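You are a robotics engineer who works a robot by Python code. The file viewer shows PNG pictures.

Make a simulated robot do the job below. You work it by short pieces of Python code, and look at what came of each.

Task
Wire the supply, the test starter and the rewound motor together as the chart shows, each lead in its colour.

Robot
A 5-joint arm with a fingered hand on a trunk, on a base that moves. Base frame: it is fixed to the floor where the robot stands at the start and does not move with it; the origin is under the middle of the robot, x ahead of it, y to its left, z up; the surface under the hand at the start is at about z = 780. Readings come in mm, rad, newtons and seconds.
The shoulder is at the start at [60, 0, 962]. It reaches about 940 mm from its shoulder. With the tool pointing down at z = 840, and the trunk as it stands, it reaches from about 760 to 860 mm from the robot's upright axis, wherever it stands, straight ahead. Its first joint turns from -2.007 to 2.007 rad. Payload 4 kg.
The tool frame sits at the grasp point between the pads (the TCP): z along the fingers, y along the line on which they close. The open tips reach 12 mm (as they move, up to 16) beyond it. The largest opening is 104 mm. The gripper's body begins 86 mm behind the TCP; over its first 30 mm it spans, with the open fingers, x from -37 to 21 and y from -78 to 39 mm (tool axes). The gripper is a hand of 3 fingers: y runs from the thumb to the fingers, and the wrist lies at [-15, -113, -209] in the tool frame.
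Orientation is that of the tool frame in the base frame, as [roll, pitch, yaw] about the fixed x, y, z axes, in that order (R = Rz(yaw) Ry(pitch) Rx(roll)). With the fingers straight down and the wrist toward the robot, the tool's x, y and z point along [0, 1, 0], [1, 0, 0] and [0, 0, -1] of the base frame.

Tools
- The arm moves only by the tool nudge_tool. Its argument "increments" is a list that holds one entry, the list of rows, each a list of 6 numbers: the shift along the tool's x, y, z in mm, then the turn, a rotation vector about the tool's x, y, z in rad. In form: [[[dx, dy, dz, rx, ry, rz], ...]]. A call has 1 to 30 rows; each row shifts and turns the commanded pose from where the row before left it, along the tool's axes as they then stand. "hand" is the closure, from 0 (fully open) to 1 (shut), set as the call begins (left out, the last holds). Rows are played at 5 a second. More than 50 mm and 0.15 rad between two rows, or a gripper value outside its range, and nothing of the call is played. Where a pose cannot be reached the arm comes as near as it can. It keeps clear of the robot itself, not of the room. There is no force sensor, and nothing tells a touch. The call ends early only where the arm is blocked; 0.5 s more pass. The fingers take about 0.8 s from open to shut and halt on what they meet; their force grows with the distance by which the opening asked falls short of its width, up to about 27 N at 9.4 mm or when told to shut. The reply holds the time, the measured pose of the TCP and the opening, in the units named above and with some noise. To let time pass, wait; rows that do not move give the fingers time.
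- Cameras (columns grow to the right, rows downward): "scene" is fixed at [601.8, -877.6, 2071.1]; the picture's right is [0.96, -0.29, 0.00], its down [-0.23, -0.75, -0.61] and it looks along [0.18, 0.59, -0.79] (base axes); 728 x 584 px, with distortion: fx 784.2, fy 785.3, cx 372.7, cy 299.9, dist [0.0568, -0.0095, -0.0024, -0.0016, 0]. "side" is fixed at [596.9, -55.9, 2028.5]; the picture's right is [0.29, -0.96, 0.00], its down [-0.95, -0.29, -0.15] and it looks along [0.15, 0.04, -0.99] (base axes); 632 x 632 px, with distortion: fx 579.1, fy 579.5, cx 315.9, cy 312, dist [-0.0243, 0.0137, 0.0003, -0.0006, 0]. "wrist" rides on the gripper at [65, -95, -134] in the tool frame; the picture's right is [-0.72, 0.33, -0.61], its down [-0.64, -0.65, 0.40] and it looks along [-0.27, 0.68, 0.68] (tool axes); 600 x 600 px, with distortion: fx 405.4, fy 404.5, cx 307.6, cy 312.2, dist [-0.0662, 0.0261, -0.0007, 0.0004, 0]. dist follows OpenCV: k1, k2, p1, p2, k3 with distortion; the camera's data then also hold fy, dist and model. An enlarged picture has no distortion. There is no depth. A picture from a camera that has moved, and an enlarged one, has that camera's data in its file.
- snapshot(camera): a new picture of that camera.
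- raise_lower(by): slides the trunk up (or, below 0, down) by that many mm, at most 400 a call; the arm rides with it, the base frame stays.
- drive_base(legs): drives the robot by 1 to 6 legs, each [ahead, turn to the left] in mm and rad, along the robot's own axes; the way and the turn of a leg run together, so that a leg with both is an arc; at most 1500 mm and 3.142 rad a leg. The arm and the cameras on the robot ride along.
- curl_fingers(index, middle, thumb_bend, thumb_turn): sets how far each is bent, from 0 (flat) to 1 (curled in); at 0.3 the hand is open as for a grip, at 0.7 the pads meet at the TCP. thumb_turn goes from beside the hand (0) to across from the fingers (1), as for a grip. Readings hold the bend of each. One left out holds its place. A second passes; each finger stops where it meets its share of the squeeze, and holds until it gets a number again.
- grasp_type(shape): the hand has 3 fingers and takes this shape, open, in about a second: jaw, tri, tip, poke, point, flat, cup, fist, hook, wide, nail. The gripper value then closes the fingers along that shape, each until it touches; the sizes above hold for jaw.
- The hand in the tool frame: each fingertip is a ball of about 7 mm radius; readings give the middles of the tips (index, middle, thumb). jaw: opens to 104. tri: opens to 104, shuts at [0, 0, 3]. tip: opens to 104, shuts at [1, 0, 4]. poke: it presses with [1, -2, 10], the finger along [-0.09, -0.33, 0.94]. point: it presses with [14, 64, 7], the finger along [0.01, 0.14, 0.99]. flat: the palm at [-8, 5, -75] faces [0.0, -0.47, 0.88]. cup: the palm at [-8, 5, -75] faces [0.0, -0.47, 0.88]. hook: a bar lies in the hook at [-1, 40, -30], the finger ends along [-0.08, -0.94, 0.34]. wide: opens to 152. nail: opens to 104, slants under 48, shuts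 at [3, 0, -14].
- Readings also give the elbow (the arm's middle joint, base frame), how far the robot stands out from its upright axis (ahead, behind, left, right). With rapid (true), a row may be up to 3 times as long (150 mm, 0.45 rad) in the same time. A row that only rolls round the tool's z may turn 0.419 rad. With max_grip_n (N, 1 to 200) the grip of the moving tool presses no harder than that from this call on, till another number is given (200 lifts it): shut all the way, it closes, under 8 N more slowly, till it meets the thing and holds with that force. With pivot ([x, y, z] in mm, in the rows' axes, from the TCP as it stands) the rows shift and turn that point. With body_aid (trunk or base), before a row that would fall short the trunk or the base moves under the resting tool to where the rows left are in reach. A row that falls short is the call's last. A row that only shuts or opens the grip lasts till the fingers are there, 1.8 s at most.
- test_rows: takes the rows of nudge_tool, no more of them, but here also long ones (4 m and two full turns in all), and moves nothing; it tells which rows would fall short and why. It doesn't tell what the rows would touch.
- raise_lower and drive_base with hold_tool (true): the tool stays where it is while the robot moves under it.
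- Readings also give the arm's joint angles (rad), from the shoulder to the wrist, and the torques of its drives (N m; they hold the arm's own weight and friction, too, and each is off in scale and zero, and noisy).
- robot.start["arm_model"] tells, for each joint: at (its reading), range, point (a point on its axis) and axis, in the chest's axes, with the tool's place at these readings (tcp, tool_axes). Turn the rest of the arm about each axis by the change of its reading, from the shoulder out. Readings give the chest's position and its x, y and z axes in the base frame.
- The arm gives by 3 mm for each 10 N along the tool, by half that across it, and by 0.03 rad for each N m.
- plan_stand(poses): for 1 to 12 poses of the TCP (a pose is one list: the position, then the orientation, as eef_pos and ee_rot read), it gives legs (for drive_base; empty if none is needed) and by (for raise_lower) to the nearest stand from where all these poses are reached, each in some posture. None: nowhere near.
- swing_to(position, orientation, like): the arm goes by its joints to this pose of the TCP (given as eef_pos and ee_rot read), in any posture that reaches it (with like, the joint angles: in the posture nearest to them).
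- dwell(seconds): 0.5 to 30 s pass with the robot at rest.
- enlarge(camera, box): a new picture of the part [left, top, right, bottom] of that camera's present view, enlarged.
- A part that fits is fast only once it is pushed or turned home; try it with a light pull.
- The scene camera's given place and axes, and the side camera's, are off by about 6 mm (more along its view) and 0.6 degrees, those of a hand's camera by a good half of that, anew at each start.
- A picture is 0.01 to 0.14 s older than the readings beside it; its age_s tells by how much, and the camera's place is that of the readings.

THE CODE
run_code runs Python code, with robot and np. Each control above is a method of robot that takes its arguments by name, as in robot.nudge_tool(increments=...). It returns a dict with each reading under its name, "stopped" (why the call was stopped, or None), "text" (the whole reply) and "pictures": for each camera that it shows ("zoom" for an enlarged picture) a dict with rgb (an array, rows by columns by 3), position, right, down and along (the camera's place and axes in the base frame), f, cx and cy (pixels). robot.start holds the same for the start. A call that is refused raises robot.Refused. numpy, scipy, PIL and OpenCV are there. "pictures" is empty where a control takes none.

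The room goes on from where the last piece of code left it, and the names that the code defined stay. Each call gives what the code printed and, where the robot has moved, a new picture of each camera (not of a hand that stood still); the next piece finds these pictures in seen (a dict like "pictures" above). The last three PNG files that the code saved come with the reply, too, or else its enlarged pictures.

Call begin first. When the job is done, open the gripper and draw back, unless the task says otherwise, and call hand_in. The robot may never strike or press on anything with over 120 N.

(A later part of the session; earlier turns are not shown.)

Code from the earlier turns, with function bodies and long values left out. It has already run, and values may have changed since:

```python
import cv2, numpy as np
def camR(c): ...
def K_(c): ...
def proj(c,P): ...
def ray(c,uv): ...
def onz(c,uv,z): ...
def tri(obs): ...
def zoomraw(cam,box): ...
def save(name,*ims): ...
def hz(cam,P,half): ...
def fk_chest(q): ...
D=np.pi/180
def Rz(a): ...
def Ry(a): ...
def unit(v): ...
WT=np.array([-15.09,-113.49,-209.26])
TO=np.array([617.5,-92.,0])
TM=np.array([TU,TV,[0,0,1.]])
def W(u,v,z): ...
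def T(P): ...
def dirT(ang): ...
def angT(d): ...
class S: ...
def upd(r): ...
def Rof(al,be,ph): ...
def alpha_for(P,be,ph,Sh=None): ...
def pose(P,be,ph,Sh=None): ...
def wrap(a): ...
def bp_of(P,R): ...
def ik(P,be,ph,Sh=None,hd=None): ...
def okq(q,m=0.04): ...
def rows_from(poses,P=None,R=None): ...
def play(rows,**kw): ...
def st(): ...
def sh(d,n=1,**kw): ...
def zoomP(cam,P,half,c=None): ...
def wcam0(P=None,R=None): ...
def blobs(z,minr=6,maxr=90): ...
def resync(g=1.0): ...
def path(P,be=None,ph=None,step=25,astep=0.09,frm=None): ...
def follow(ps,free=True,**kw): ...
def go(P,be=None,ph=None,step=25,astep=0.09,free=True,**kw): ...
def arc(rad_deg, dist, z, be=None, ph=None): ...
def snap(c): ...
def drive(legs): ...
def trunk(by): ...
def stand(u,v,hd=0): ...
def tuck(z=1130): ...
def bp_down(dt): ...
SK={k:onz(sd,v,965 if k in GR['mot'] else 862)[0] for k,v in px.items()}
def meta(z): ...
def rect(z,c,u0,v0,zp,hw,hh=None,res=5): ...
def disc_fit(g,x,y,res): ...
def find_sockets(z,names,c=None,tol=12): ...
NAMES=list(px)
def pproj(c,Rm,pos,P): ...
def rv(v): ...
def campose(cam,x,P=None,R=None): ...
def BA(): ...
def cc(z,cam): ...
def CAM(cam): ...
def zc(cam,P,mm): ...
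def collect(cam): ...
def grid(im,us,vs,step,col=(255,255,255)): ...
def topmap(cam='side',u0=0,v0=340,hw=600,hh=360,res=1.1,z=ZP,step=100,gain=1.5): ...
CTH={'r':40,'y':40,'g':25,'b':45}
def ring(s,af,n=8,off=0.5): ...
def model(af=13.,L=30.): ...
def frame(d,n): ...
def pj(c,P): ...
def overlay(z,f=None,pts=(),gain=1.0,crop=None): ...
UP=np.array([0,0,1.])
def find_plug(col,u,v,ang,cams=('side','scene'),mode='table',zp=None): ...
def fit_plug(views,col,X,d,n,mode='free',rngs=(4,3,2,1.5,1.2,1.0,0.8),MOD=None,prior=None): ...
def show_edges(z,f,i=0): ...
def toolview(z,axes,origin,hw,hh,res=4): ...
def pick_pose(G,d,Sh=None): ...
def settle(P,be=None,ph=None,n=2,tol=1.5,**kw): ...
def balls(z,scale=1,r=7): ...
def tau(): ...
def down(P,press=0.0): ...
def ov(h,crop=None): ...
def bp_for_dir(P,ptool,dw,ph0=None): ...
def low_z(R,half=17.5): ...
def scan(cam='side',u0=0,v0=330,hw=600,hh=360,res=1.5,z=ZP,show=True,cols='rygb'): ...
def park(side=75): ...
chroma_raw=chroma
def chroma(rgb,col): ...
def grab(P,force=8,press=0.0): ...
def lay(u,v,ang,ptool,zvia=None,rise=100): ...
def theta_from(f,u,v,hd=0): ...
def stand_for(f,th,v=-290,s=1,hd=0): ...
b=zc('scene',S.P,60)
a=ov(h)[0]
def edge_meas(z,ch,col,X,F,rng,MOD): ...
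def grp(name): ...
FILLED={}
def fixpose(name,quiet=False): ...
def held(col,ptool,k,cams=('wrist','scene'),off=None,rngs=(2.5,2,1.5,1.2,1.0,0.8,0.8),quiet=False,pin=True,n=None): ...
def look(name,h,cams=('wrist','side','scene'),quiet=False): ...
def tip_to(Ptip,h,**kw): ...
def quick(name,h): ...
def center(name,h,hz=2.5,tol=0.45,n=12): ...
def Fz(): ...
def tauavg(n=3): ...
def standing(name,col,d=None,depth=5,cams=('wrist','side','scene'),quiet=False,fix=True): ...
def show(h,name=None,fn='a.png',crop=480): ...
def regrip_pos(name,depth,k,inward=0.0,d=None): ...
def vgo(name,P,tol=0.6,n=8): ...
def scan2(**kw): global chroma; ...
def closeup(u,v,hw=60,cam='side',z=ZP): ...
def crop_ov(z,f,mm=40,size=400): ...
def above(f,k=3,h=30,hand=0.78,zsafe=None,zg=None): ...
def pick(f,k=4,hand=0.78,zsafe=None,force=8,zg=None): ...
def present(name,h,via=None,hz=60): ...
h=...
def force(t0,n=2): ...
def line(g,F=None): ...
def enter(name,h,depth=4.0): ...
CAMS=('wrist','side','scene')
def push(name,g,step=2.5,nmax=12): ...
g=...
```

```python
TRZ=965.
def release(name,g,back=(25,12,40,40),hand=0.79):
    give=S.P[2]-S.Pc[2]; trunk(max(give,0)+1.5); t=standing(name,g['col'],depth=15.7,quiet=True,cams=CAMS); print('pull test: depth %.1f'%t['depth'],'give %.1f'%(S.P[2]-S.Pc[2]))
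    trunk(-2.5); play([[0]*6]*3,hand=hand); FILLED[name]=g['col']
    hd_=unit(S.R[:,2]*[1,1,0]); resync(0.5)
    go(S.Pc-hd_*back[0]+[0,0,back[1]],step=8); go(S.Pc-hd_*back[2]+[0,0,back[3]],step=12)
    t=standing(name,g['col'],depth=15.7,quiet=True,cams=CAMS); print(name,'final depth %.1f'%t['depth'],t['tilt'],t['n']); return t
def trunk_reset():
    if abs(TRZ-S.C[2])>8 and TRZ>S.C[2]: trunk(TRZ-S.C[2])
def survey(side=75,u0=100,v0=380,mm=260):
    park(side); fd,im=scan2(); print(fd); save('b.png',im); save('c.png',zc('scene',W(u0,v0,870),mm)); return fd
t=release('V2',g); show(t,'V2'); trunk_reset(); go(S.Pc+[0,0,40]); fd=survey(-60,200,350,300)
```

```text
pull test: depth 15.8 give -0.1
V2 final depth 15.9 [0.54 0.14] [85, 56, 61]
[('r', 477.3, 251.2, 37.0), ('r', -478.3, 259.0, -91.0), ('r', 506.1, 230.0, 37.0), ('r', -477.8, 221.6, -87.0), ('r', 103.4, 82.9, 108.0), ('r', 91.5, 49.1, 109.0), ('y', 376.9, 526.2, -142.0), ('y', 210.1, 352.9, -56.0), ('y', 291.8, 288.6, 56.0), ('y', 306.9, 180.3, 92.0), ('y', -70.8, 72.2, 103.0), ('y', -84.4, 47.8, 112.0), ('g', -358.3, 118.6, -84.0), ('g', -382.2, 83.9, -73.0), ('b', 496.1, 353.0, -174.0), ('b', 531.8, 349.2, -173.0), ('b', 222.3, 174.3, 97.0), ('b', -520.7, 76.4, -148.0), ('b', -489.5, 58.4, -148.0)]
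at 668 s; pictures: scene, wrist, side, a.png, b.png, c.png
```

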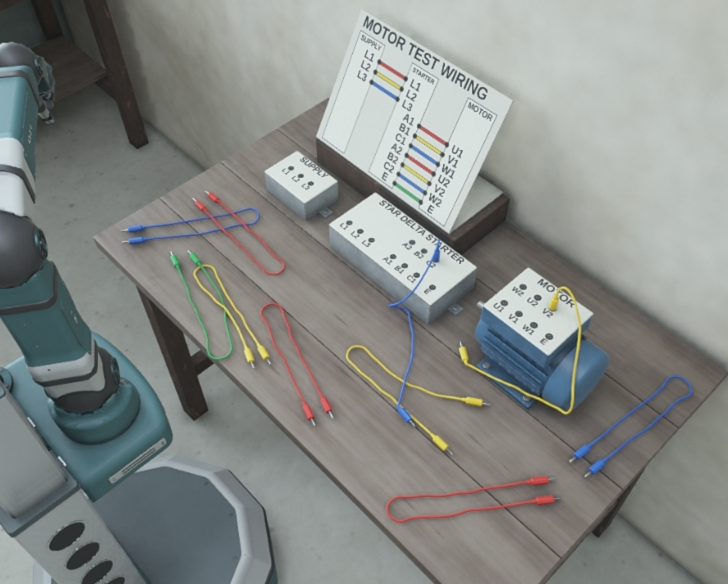

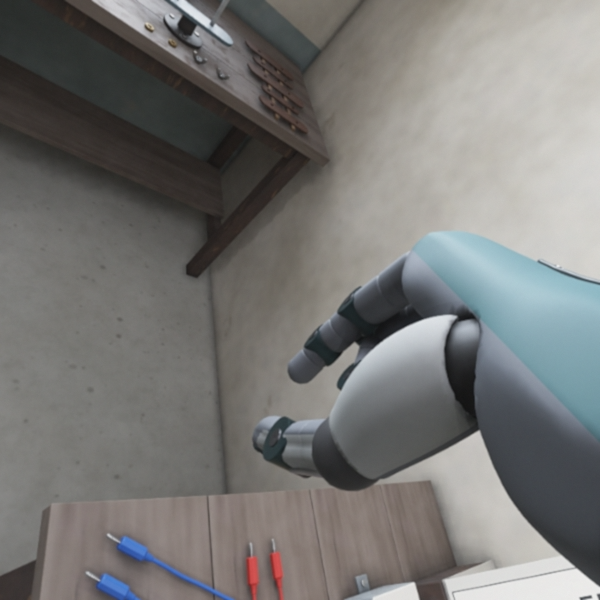

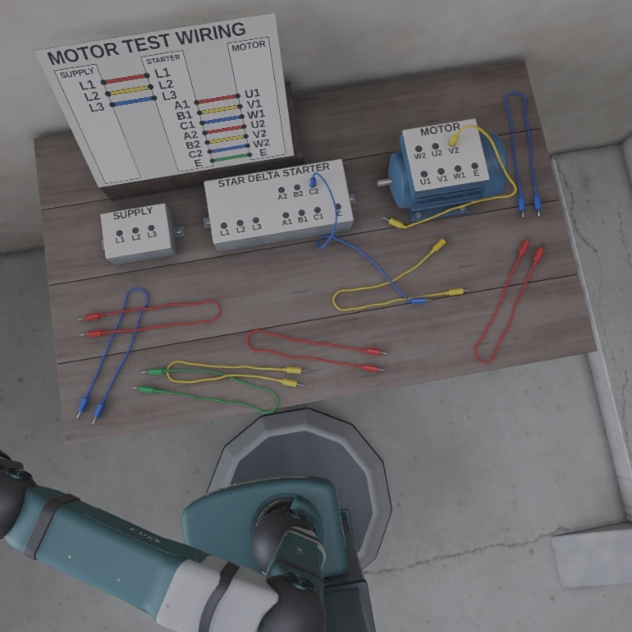

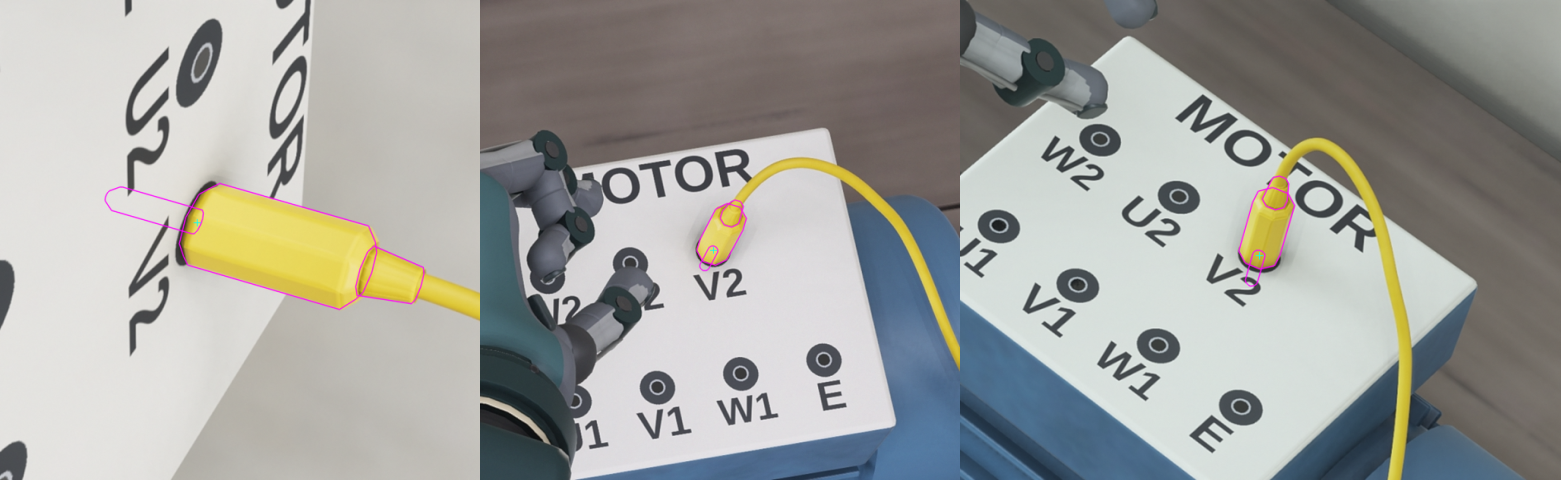

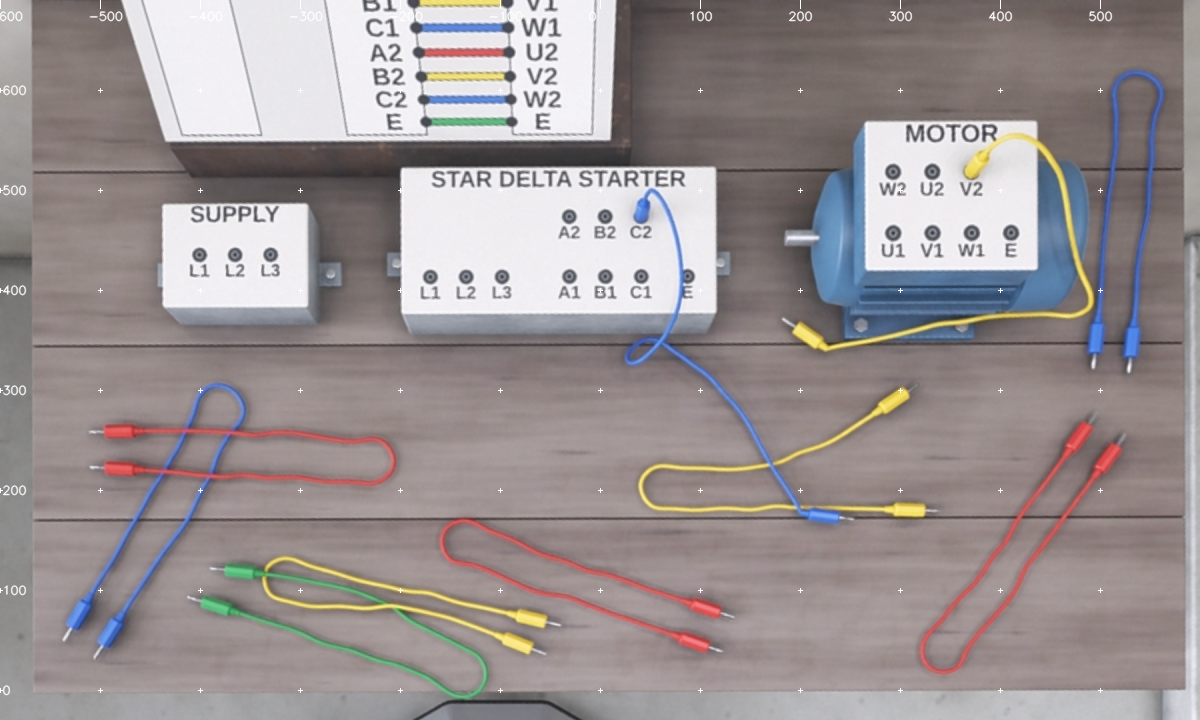

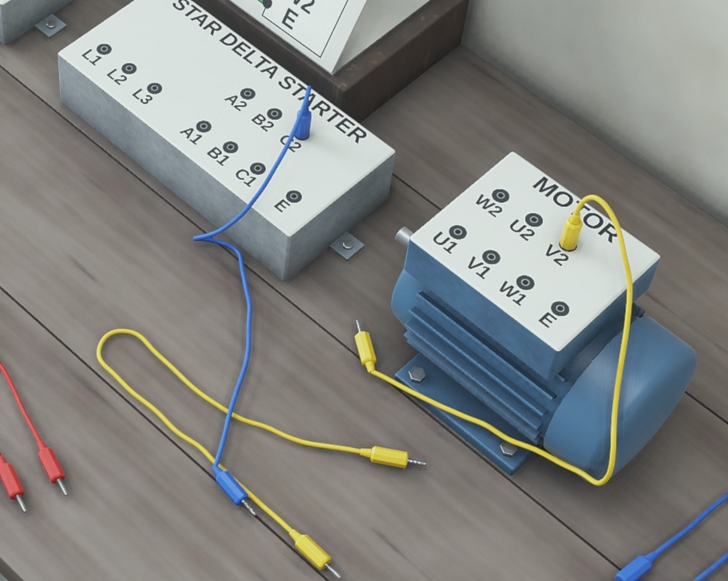

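```python
def carve(col,ur,vr,zr,step=2.5,cams=('side','scene'),views=None):
    c0=W(np.mean(ur),np.mean(vr),np.mean(zr)); mm=max(np.ptp(ur),np.ptp(vr),np.ptp(zr))*0.75
    vs=[zc(c,c0,mm*(1.25 if c=='scene' else 1)) for c in cams] if views is None else views
    G=np.stack(np.meshgrid(np.arange(*ur,step),np.arange(*vr,step),np.arange(*zr,step),indexing='ij'),-1).reshape(-1,3)
    for z in vs:
        m=cv2.GaussianBlur(chroma_raw(z['rgb'],col),(0,0),0.6)>CTH[col]*(1.6 if col=='b' else 0.8)
        uv=np.round(pj(z,TO+G@TM)).astype(int); ok=(uv[:,0]>=0)&(uv[:,0]<m.shape[1])&(uv[:,1]>=0)&(uv[:,1]<m.shape[0])
        G=G[ok]; uv=uv[ok]; G=G[m[uv[:,1],uv[:,0]]]
    return G
import matplotlib
def plot3(sets,ur,vr,zr,s=1.6):
    Wd=int(np.ptp(ur)*s); H1=int(np.ptp(vr)*s); H2=int(np.ptp(zr)*s); a=np.full((H1,Wd,3),60,np.uint8); b=np.full((H2,Wd,3),60,np.uint8)
    CL={'y':(255,220,0),'r':(255,60,60),'b':(90,150,255),'g':(60,220,100)}
    for im,ax,r in((a,1,vr),(b,2,zr)):
        for bx in ([(-440,-290),(368,465),(780,840)],[(-192,108),(357,497),(780,850)],[(222,375),(362,490),(900,955)],[(205,440),(355,490),(790,915)]):
            cv2.rectangle(im,(int((bx[0][0]-ur[0])*s),int((r[1]-bx[ax][0])*s)),(int((bx[0][1]-ur[0])*s),int((r[1]-bx[ax][1])*s)),(150,150,150),1)
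        for k in NAMES:
            p=T(SK[k]); cv2.circle(im,(int((p[0]-ur[0])*s),int((r[1]-p[ax])*s)),3,(255,255,255),1)
        for col,G in sets.items():
            x=((G[:,0]-ur[0])*s).astype(int); y=((r[1]-G[:,ax])*s).astype(int)
            for x_,y_ in set(zip(x,y)): cv2.circle(im,(x_,y_),1,CL[col],-1)
    return np.vstack([grid(a,np.arange(ur[0],ur[1],1/s),np.arange(vr[1],vr[0],-1/s),50,(200,200,200)),grid(b,np.arange(ur[0],ur[1],1/s),np.arange(zr[1],zr[0],-1/s),50,(200,200,200))])
ur,vr,zr=(-50,500),(140,520),(780,1080)
sets={c:carve(c,ur,vr,zr,3) for c in 'yb'}; save('a.png',plot3(sets,ur,vr,zr,1.2))
a=zc('side',W(230,400,830),90); b=zc('scene',W(230,400,830),110); save('b.png',np.clip(a['rgb']*1.5,0,255),b); ZA,ZB=a,b
f=find_plug('y',205,356,-56,mode='free')
```

```text
Traceback (most recent call last):
  File "code49", line 11, in <module>
    import matplotlib
ModuleNotFoundError: No module named 'matplotlib'
at 668 s; pictures: none, as the robot has not moved
```

```python
def plot3(sets,ur,vr,zr,s=1.6):
    Wd=int(np.ptp(ur)*s); H1=int(np.ptp(vr)*s); H2=int(np.ptp(zr)*s); a=np.full((H1,Wd,3),60,np.uint8); b=np.full((H2,Wd,3),60,np.uint8)
    CL={'y':(255,220,0),'r':(255,60,60),'b':(90,150,255),'g':(60,220,100)}
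    for im,ax,r in((a,1,vr),(b,2,zr)):
        for bx in ([(-420,-283),(368,465),(780,840)],[(-192,108),(357,497),(780,850)],[(222,375),(362,490),(900,955)],[(205,440),(355,490),(790,915)]):
            cv2.rectangle(im,(int((bx[0][0]-ur[0])*s),int((r[1]-bx[ax][0])*s)),(int((bx[0][1]-ur[0])*s),int((r[1]-bx[ax][1])*s)),(150,150,150),1)
        for k in NAMES:
            p=T(SK[k]); cv2.circle(im,(int((p[0]-ur[0])*s),int((r[1]-p[ax])*s)),3,(255,255,255),1)
        for col,G in sets.items():
            x=((G[:,0]-ur[0])*s).astype(int); y=((r[1]-G[:,ax])*s).astype(int)
            for x_,y_ in set(zip(x,y)): cv2.circle(im,(int(x_),int(y_)),1,CL[col],-1)
    return np.vstack([grid(a,np.arange(ur[0],ur[1],1/s),np.arange(vr[1],vr[0],-1/s),50,(200,200,200)),grid(b,np.arange(ur[0],ur[1],1/s),np.arange(zr[1],zr[0],-1/s),50,(200,200,200))])
ur,vr,zr=(-50,500),(140,520),(780,1080)
sets={c:carve(c,ur,vr,zr,3) for c in 'yb'}; save('a.png',plot3(sets,ur,vr,zr,1.2))
a=zc('side',W(230,400,830),90); b=zc('scene',W(230,400,830),110); save('b.png',np.clip(a['rgb']*1.5,0,255),b); ZA,ZB=a,b
f=find_plug('y',205,356,-56,mode='free')
```

```text
y C [208.05 354.05 786.71] ang -56.9 pitch 4.9 [83, 74] 154 med 0.06 bias -0.00
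at 668 s; pictures: a.png, b.png
```

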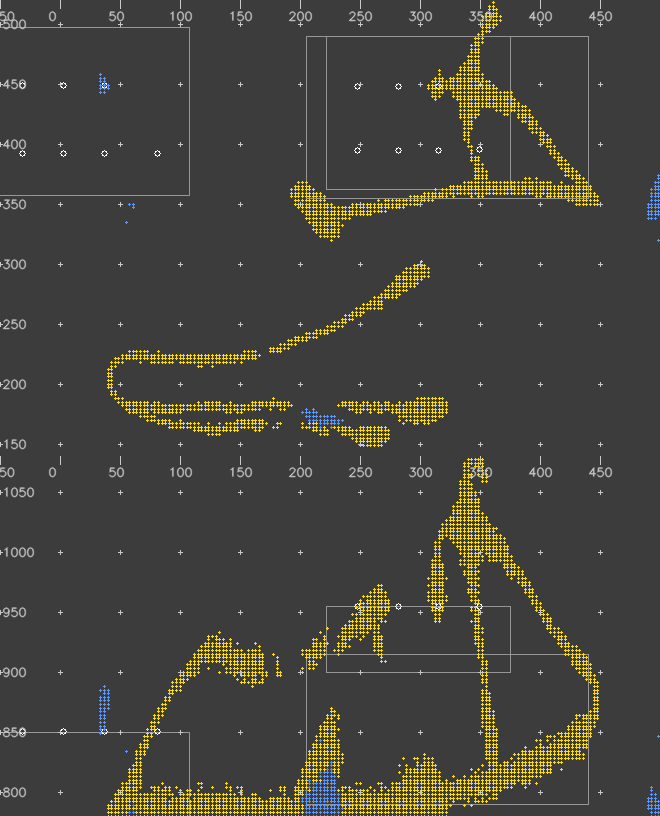

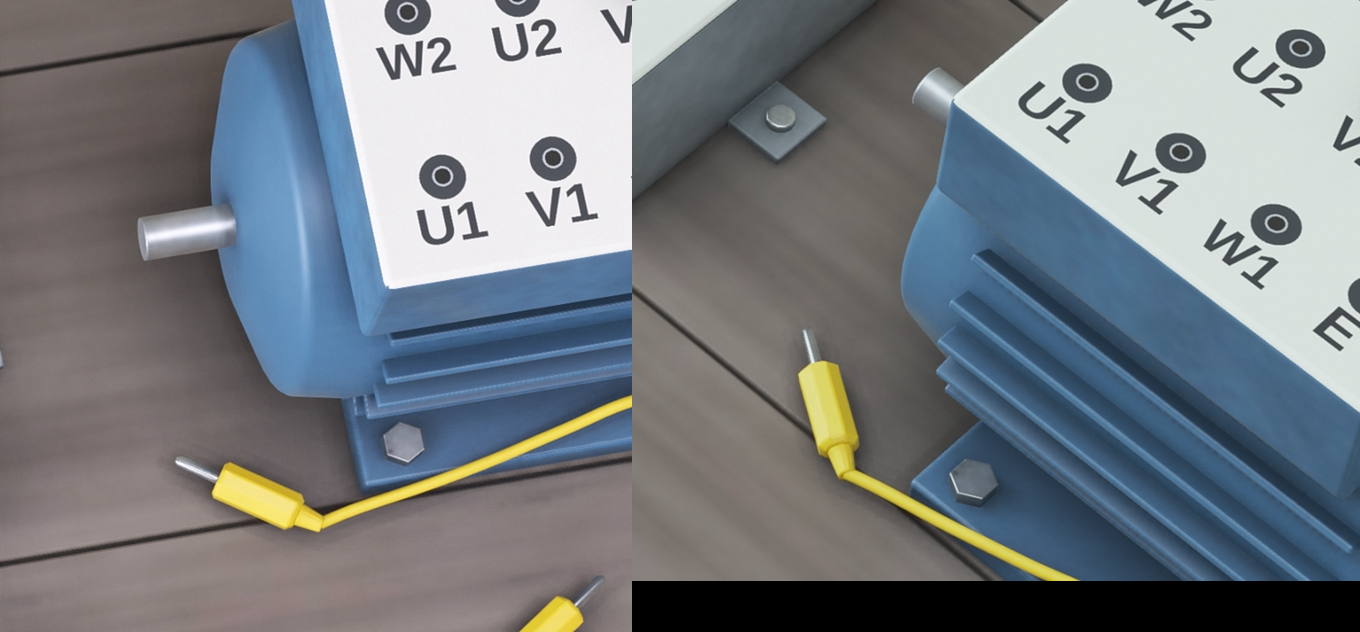

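```python
tuck(); stand(260,-300,0)
upd(robot.grasp_type(shape='poke')); print(S.r['fingertips'])
FT=np.array(S.r['fingertips'][0])
bq,fq=bp_down([np.cos(52*D),0,np.sin(52*D)])
def fing(u,v,z,be=None,ph=None,**kw):
    be=S.be if be is None else be; ph=S.ph if ph is None else ph
    G=W(u,v,z); P=G-pose(G,be,ph)@FT; return go(P,be,ph,**kw)
fing(215,290,960,bq,fq); fing(215,320,830,step=15); fing(227,358,806,step=8); st(); print(S.err,tau())
a=zc('wrist',W(220,355,795),60); b=zc('scene',W(220,355,815),90); save('a.png',a,b)
```

```text
TCP(uvz) [ 263.3   238.64 1136.2 ] radial 1.7 be 135.1 ph 0.1 w 23.5 q [ 0.03 -0.1   1.72  0.74  0.01] base [ 264.44 -321.05  964.2 ] hd -0.2 t 682.0
[[2.4, 6.4, 6.0], [-9.5, -2.9, -41.7], [11.3, 1.8, -38.5]]
TCP(uvz) [230.56 350.92 811.  ] radial -4.9 be 129.1 ph -52.3 w 0.1 q [-0.08  0.52  1.95 -0.21 -0.91] base [ 264.4  -321.14  964.2 ] hd -0.2 t 690.6
[ 0.37 -1.23 -1.19] [ -0.4  -16.55  -5.34  -0.87]
at 691 s; pictures: scene, wrist, side, a.png
```

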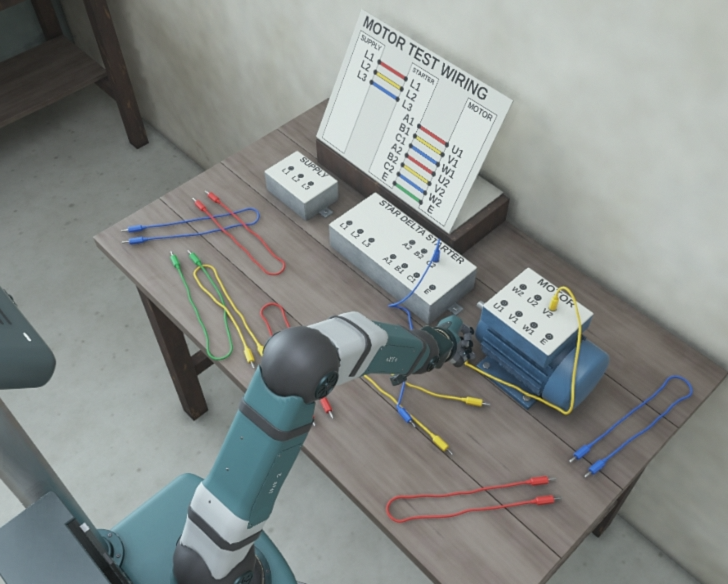

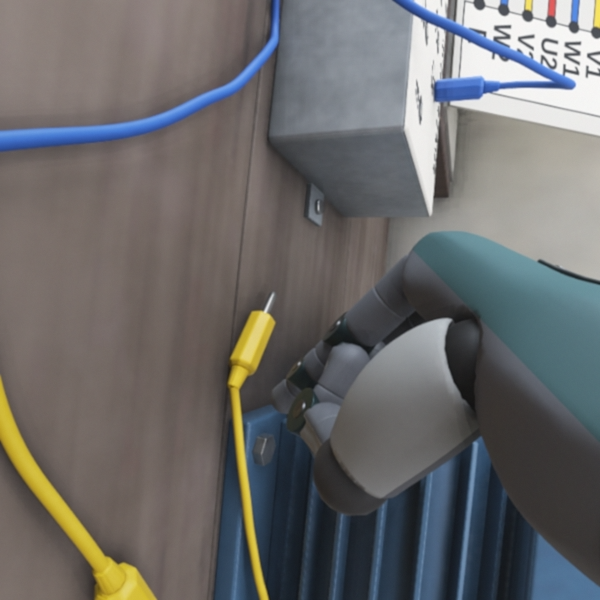

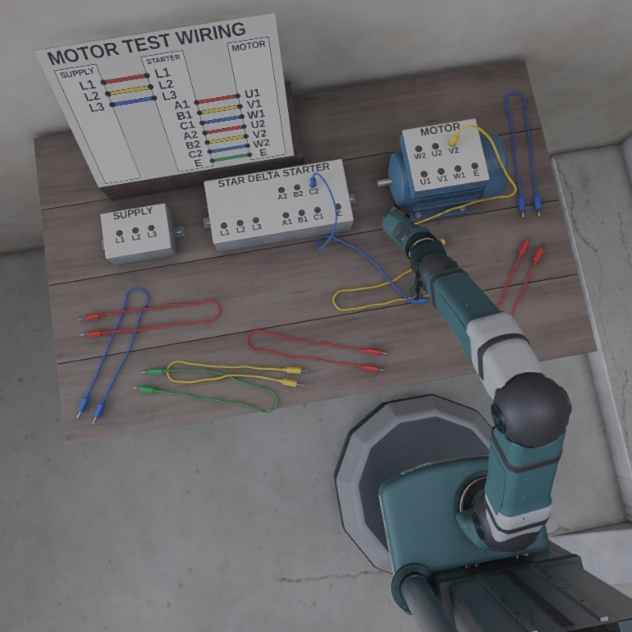

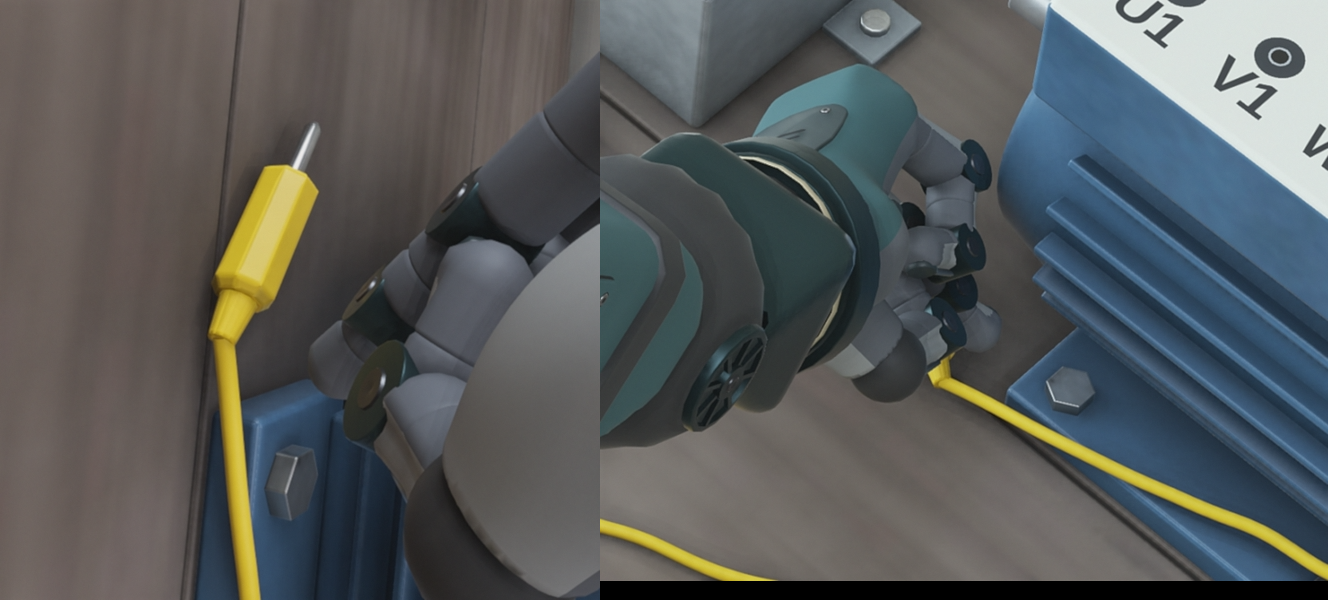

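```python
fing(222,365,800,step=5); fing(222,365,789.5,step=4,free=False); print(S.err,tau())
fing(211,343,789.5,step=4,free=False); print(S.err,tau()); a=zc('wrist',W(205,335,790),60)
fing(203,322,789.5,step=4,free=False); print(S.err,tau()); b=zc('wrist',W(200,315,790),60)
save('a.png',a,b)
```

```text
[-0.87  1.    0.99] [ -0.98 -16.91  -4.84  -0.84]
[-0.87 -1.15  1.49] [ -0.86 -15.85  -4.73  -0.7 ]
[-0.53  0.98 -0.11] [ -0.65 -15.75  -4.27  -0.81]
at 696 s; pictures: scene, wrist, side, a.png
```

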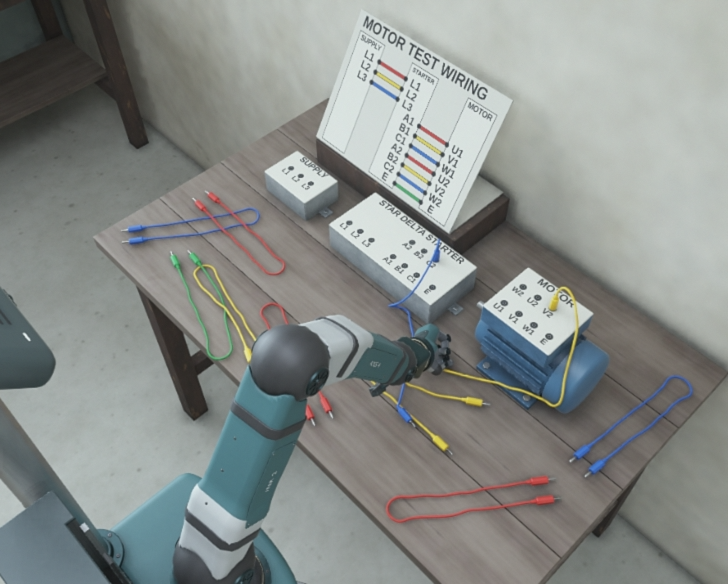

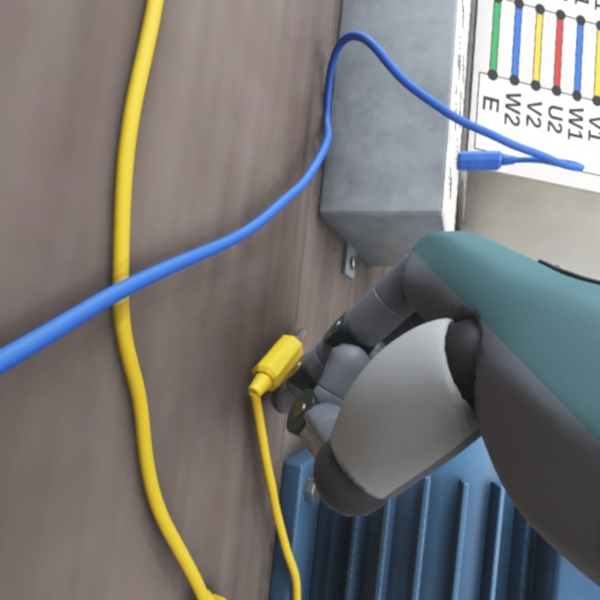

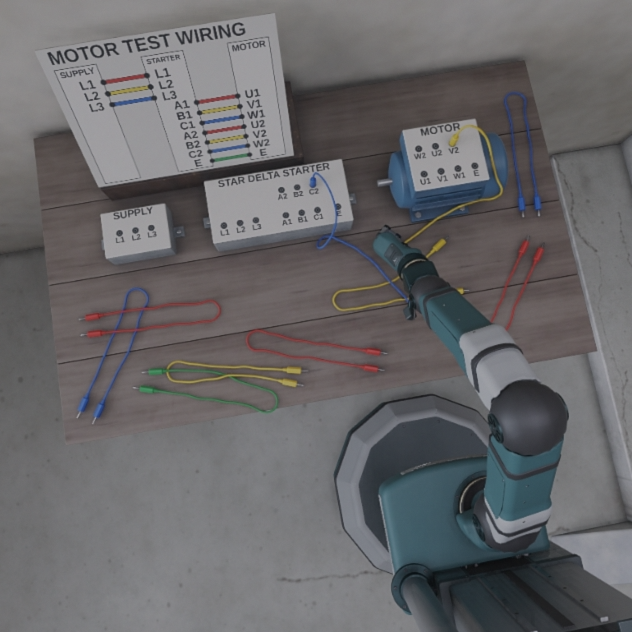

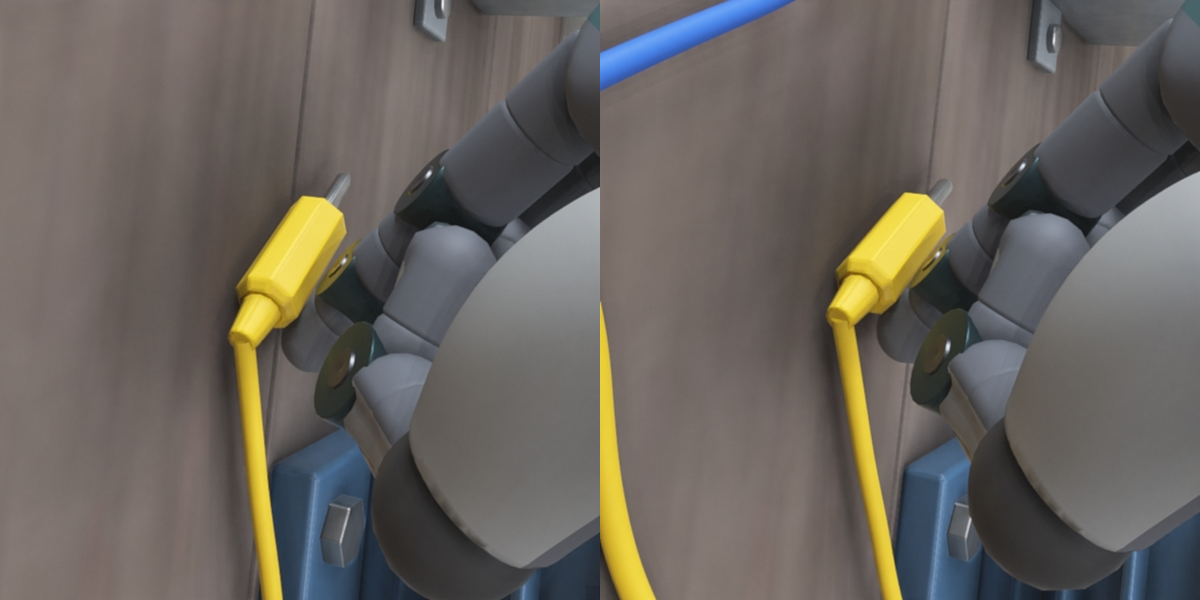

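```python
fing(205,326,792,step=4,free=False); fing(205,326,830,step=10); go(S.Pc+[0,0,150])
upd(robot.grasp_type(shape='tip')); play([[0]*6]*2,hand=0.78,max_grip_n=8)
park(-70); fd,im=scan2(u0=200,v0=330,hw=300,hh=250); print(fd); save('b.png',im)
```

```text
[('r', 477.2, 251.2, 37.0), ('y', 376.8, 526.0, -142.0), ('y', 191.7, 314.9, -32.0), ('y', 291.7, 288.5, 57.0), ('y', 306.9, 180.3, 91.0), ('b', 494.9, 353.1, -175.0), ('b', 222.3, 174.4, 97.0)]
at 709 s; pictures: scene, wrist, side, b.png
```

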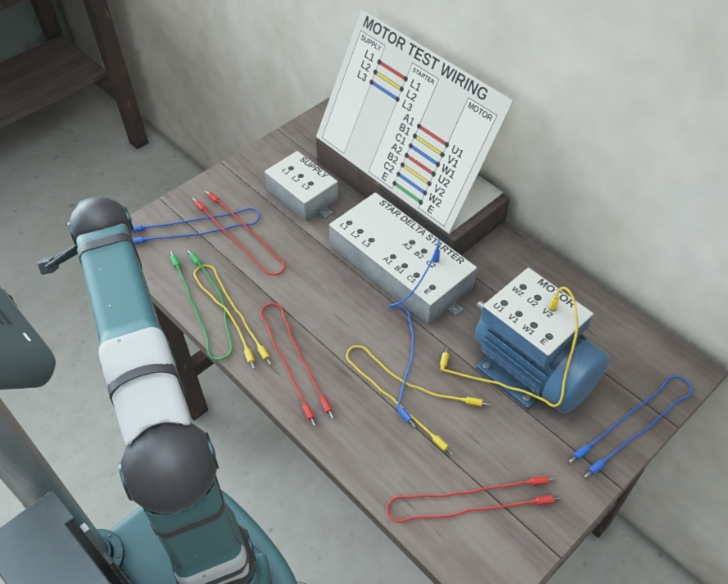

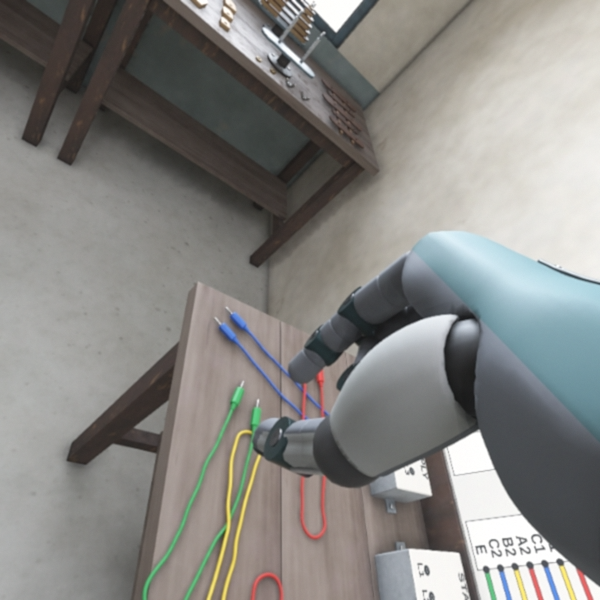

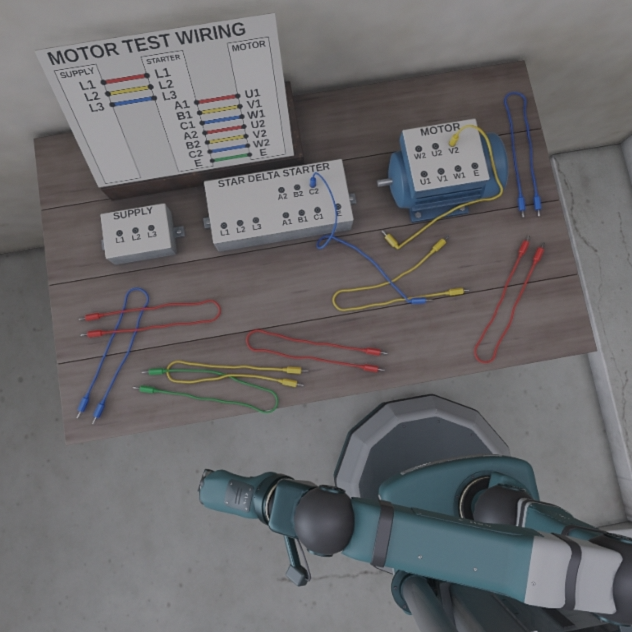

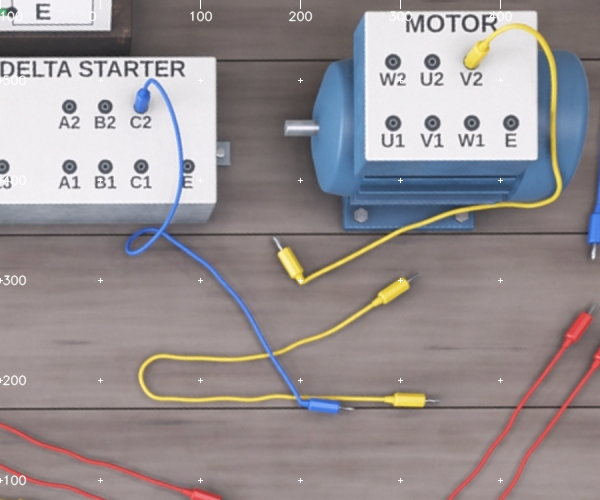

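```python
f=find_plug('y',190,317,-32,mode='table'); u=stand_for(f,46,v=-265)
tuck(); stand(u,-262,0)
h=pick(f,k=4); save('a.png',h['pre'],*ov(h))
if S.w>4:
    go(W(230,300,950),step=15); go(W(270,320,1100),step=15); bi,fi=bp_down(h['pt']); go(W(270,340,1200),bi,fi,step=15); go(W(260,400,1290),step=15)
    print(S.w); save('c.png',zc('scene',W(280,400,1080),330))
```

```text
y C [190.64 316.75 786.5 ] ang -31.6 pitch 0.0 [79, 72] 150 med 0.03 bias 0.15
stand_for (np.float64(0.508011671802862), np.float64(95.0), np.float64(46.50801167180286))
TCP(uvz) [  82.35  292.82 1133.2 ] radial 0.4 be 135.1 ph -0.4 w 21.6 q [ 0.03 -0.11  1.73  0.73 -0.  ] base [  95.97 -265.2   963.6 ] hd -1.5 t 721.5
pick theta 45.8 s 1.0 be 123.9 ph 59.6 q [ 0.29  0.46  0.    2.36  0.   -0.65  1.04]
wrist check [0.26 0.56 0.  ] [37] dy 0.9
down err [-0.27 -1.04  3.06] Fz 3.9
lifted 6.8 [[1.0, 11.1, 3.6], [-8.9, -3.0, -55.6], [1.1, -12.0, 4.0]]
held: theta 46.8 pt [ 0.68 -0.    0.73] k 3.4 off [-1.26 -0.82  1.17] tt [22.31 -0.95 29.8 ] [45] 40 dil [0.09]
6.7
at 746 s; pictures: scene, wrist, side, a.png, c.png
```

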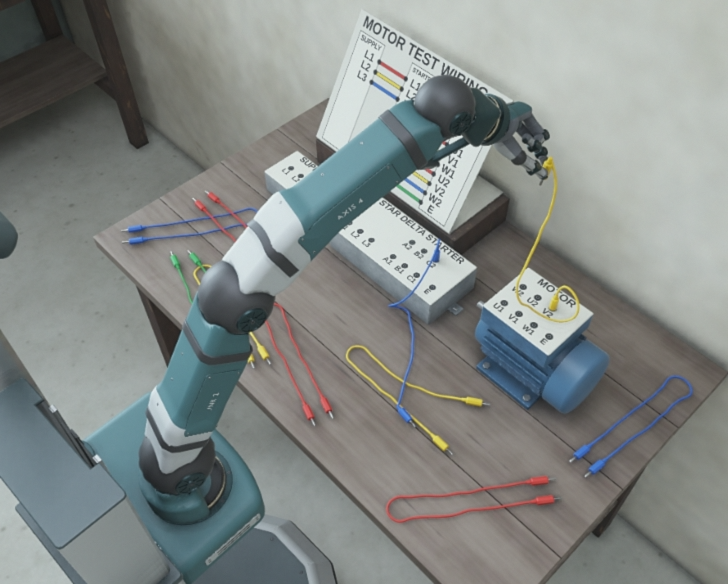

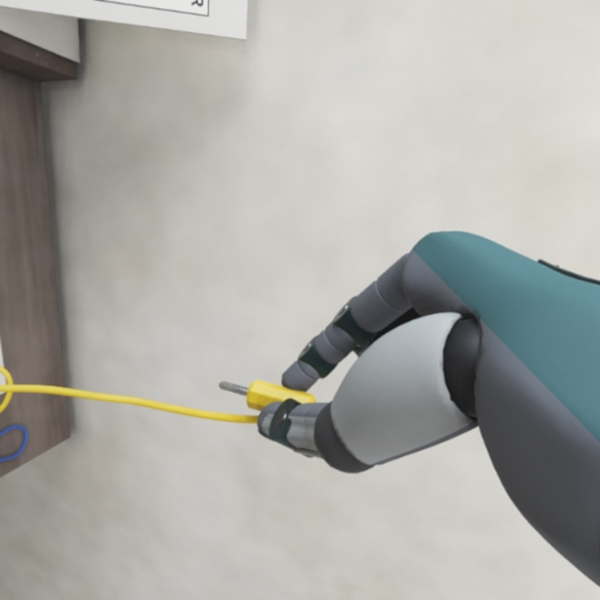

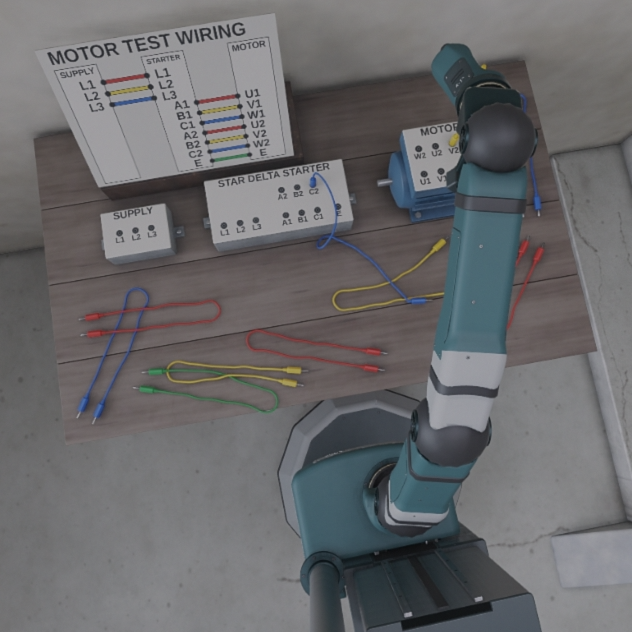

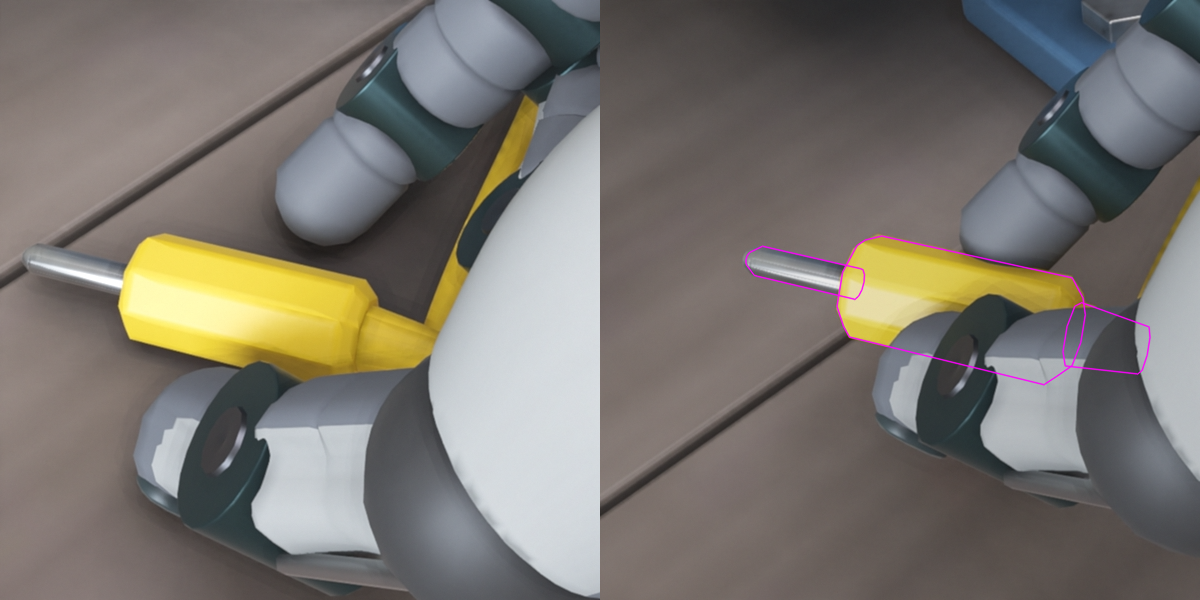

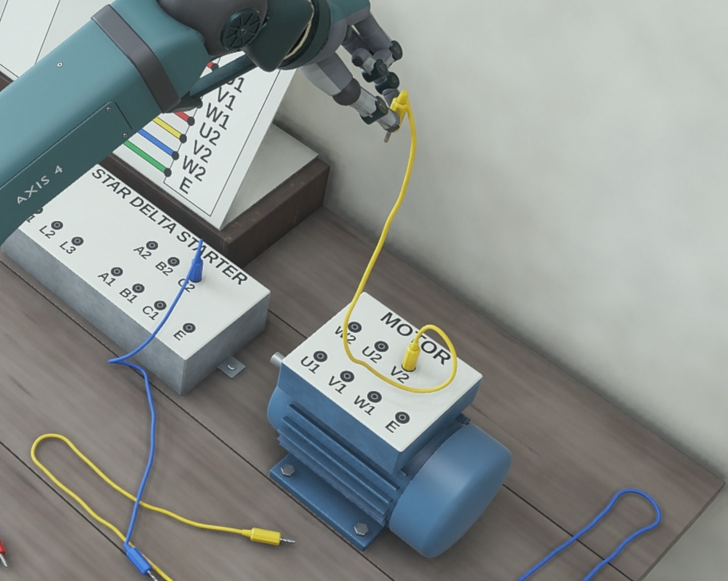

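```python
trunk(100); ims=[]
go(W(380,410,1390),step=15); go(W(410,490,1330),step=15); ims.append(zc('scene',W(320,470,1080),300))
go(W(350,560,1250),step=12); go(W(280,585,1170),step=12); ims.append(zc('scene',W(280,470,1030),260))
print(S.w); save('a.png',*ims); st()
```

```text
Traceback (most recent call last):
  File "code55", line 3, in <module>
    go(W(380,410,1390),step=15); go(W(410,490,1330),step=15); ims.append(zc('scene',W(320,470,1080),300))
    ~~^^^^^^^^^^^^^^^^^^^^^^^^^
  File "code9", line 31, in go
    return follow(path(P,be,ph,step,astep),free,**kw)
                  ~~~~^^^^^^^^^^^^^^^^^^^^
  File "code9", line 15, in path
    if not okq(q,0.0): raise Exception('unreachable %s %s'%(T(Pi),q))
                       ^^^^^^^^^^^^^^^^^^^^^^^^^^^^^^^^^^^^^^^^^^^^^^
Exception: unreachable [ 366.66  408.89 1390.02] None
at 749 s; pictures: scene, wrist, side
```

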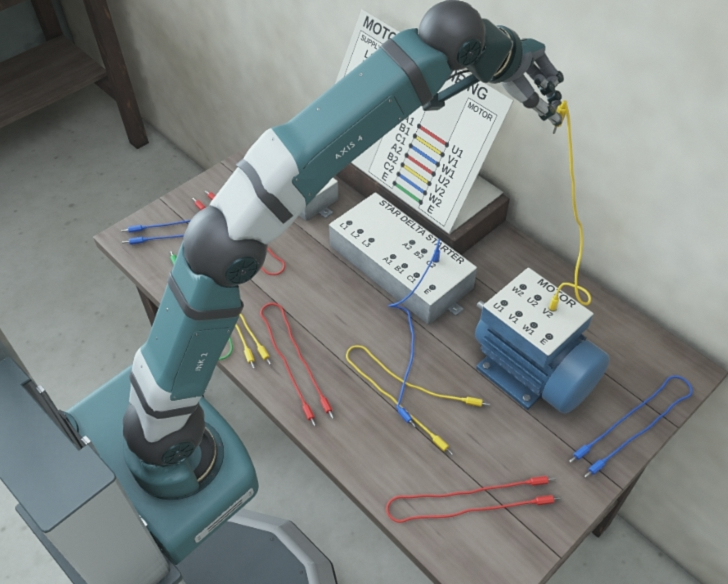

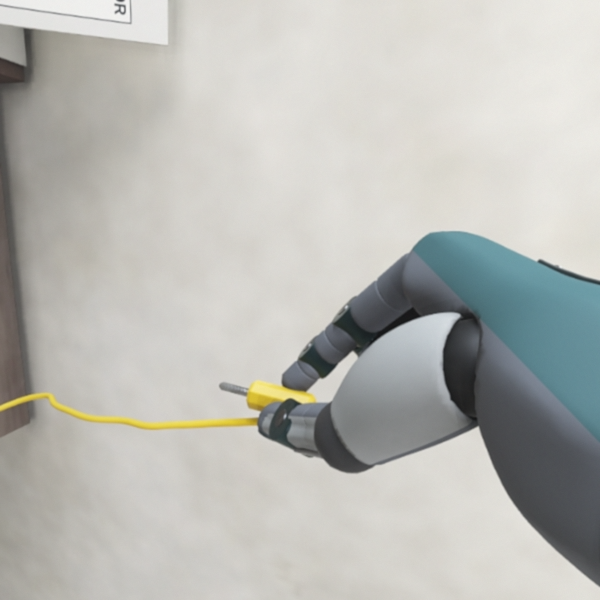

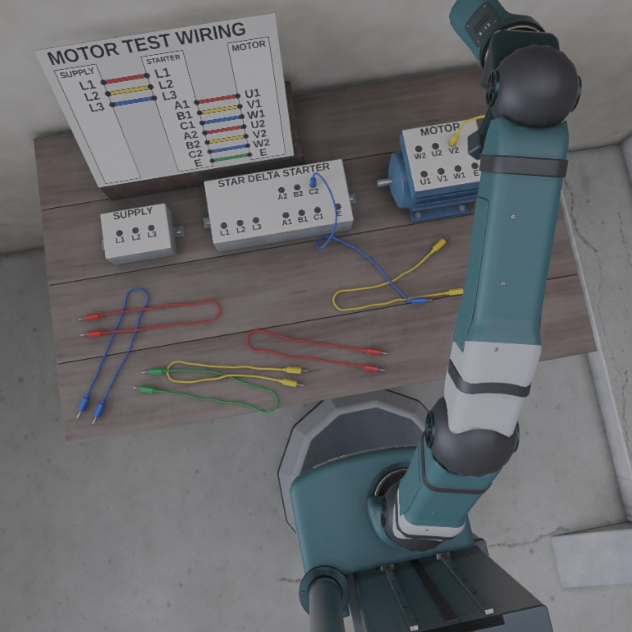

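```python
def trunk_hold(by):
    r=upd(robot.raise_lower(by=float(by),hold_tool=True)); resync(0.6); return r
trunk_hold(170); ims=[]
go(W(380,420,1400),step=15); go(W(400,500,1380),step=15); ims.append(zc('scene',W(320,470,1080),300))
go(W(350,570,1330),step=12); go(W(280,590,1230),step=12); ims.append(zc('scene',W(280,470,1030),260))
print(S.w); save('a.png',*ims); st()
```

```text
6.7
TCP(uvz) [ 280.45  589.89 1229.6 ] radial 11.7 be 125.3 ph -56.9 w 6.7 q [ 0.23  0.89  0.87  0.43 -0.99] base [  96.02 -263.77 1234.4 ] hd -1.5 t 763.2
at 763 s; pictures: scene, wrist, side, a.png
```

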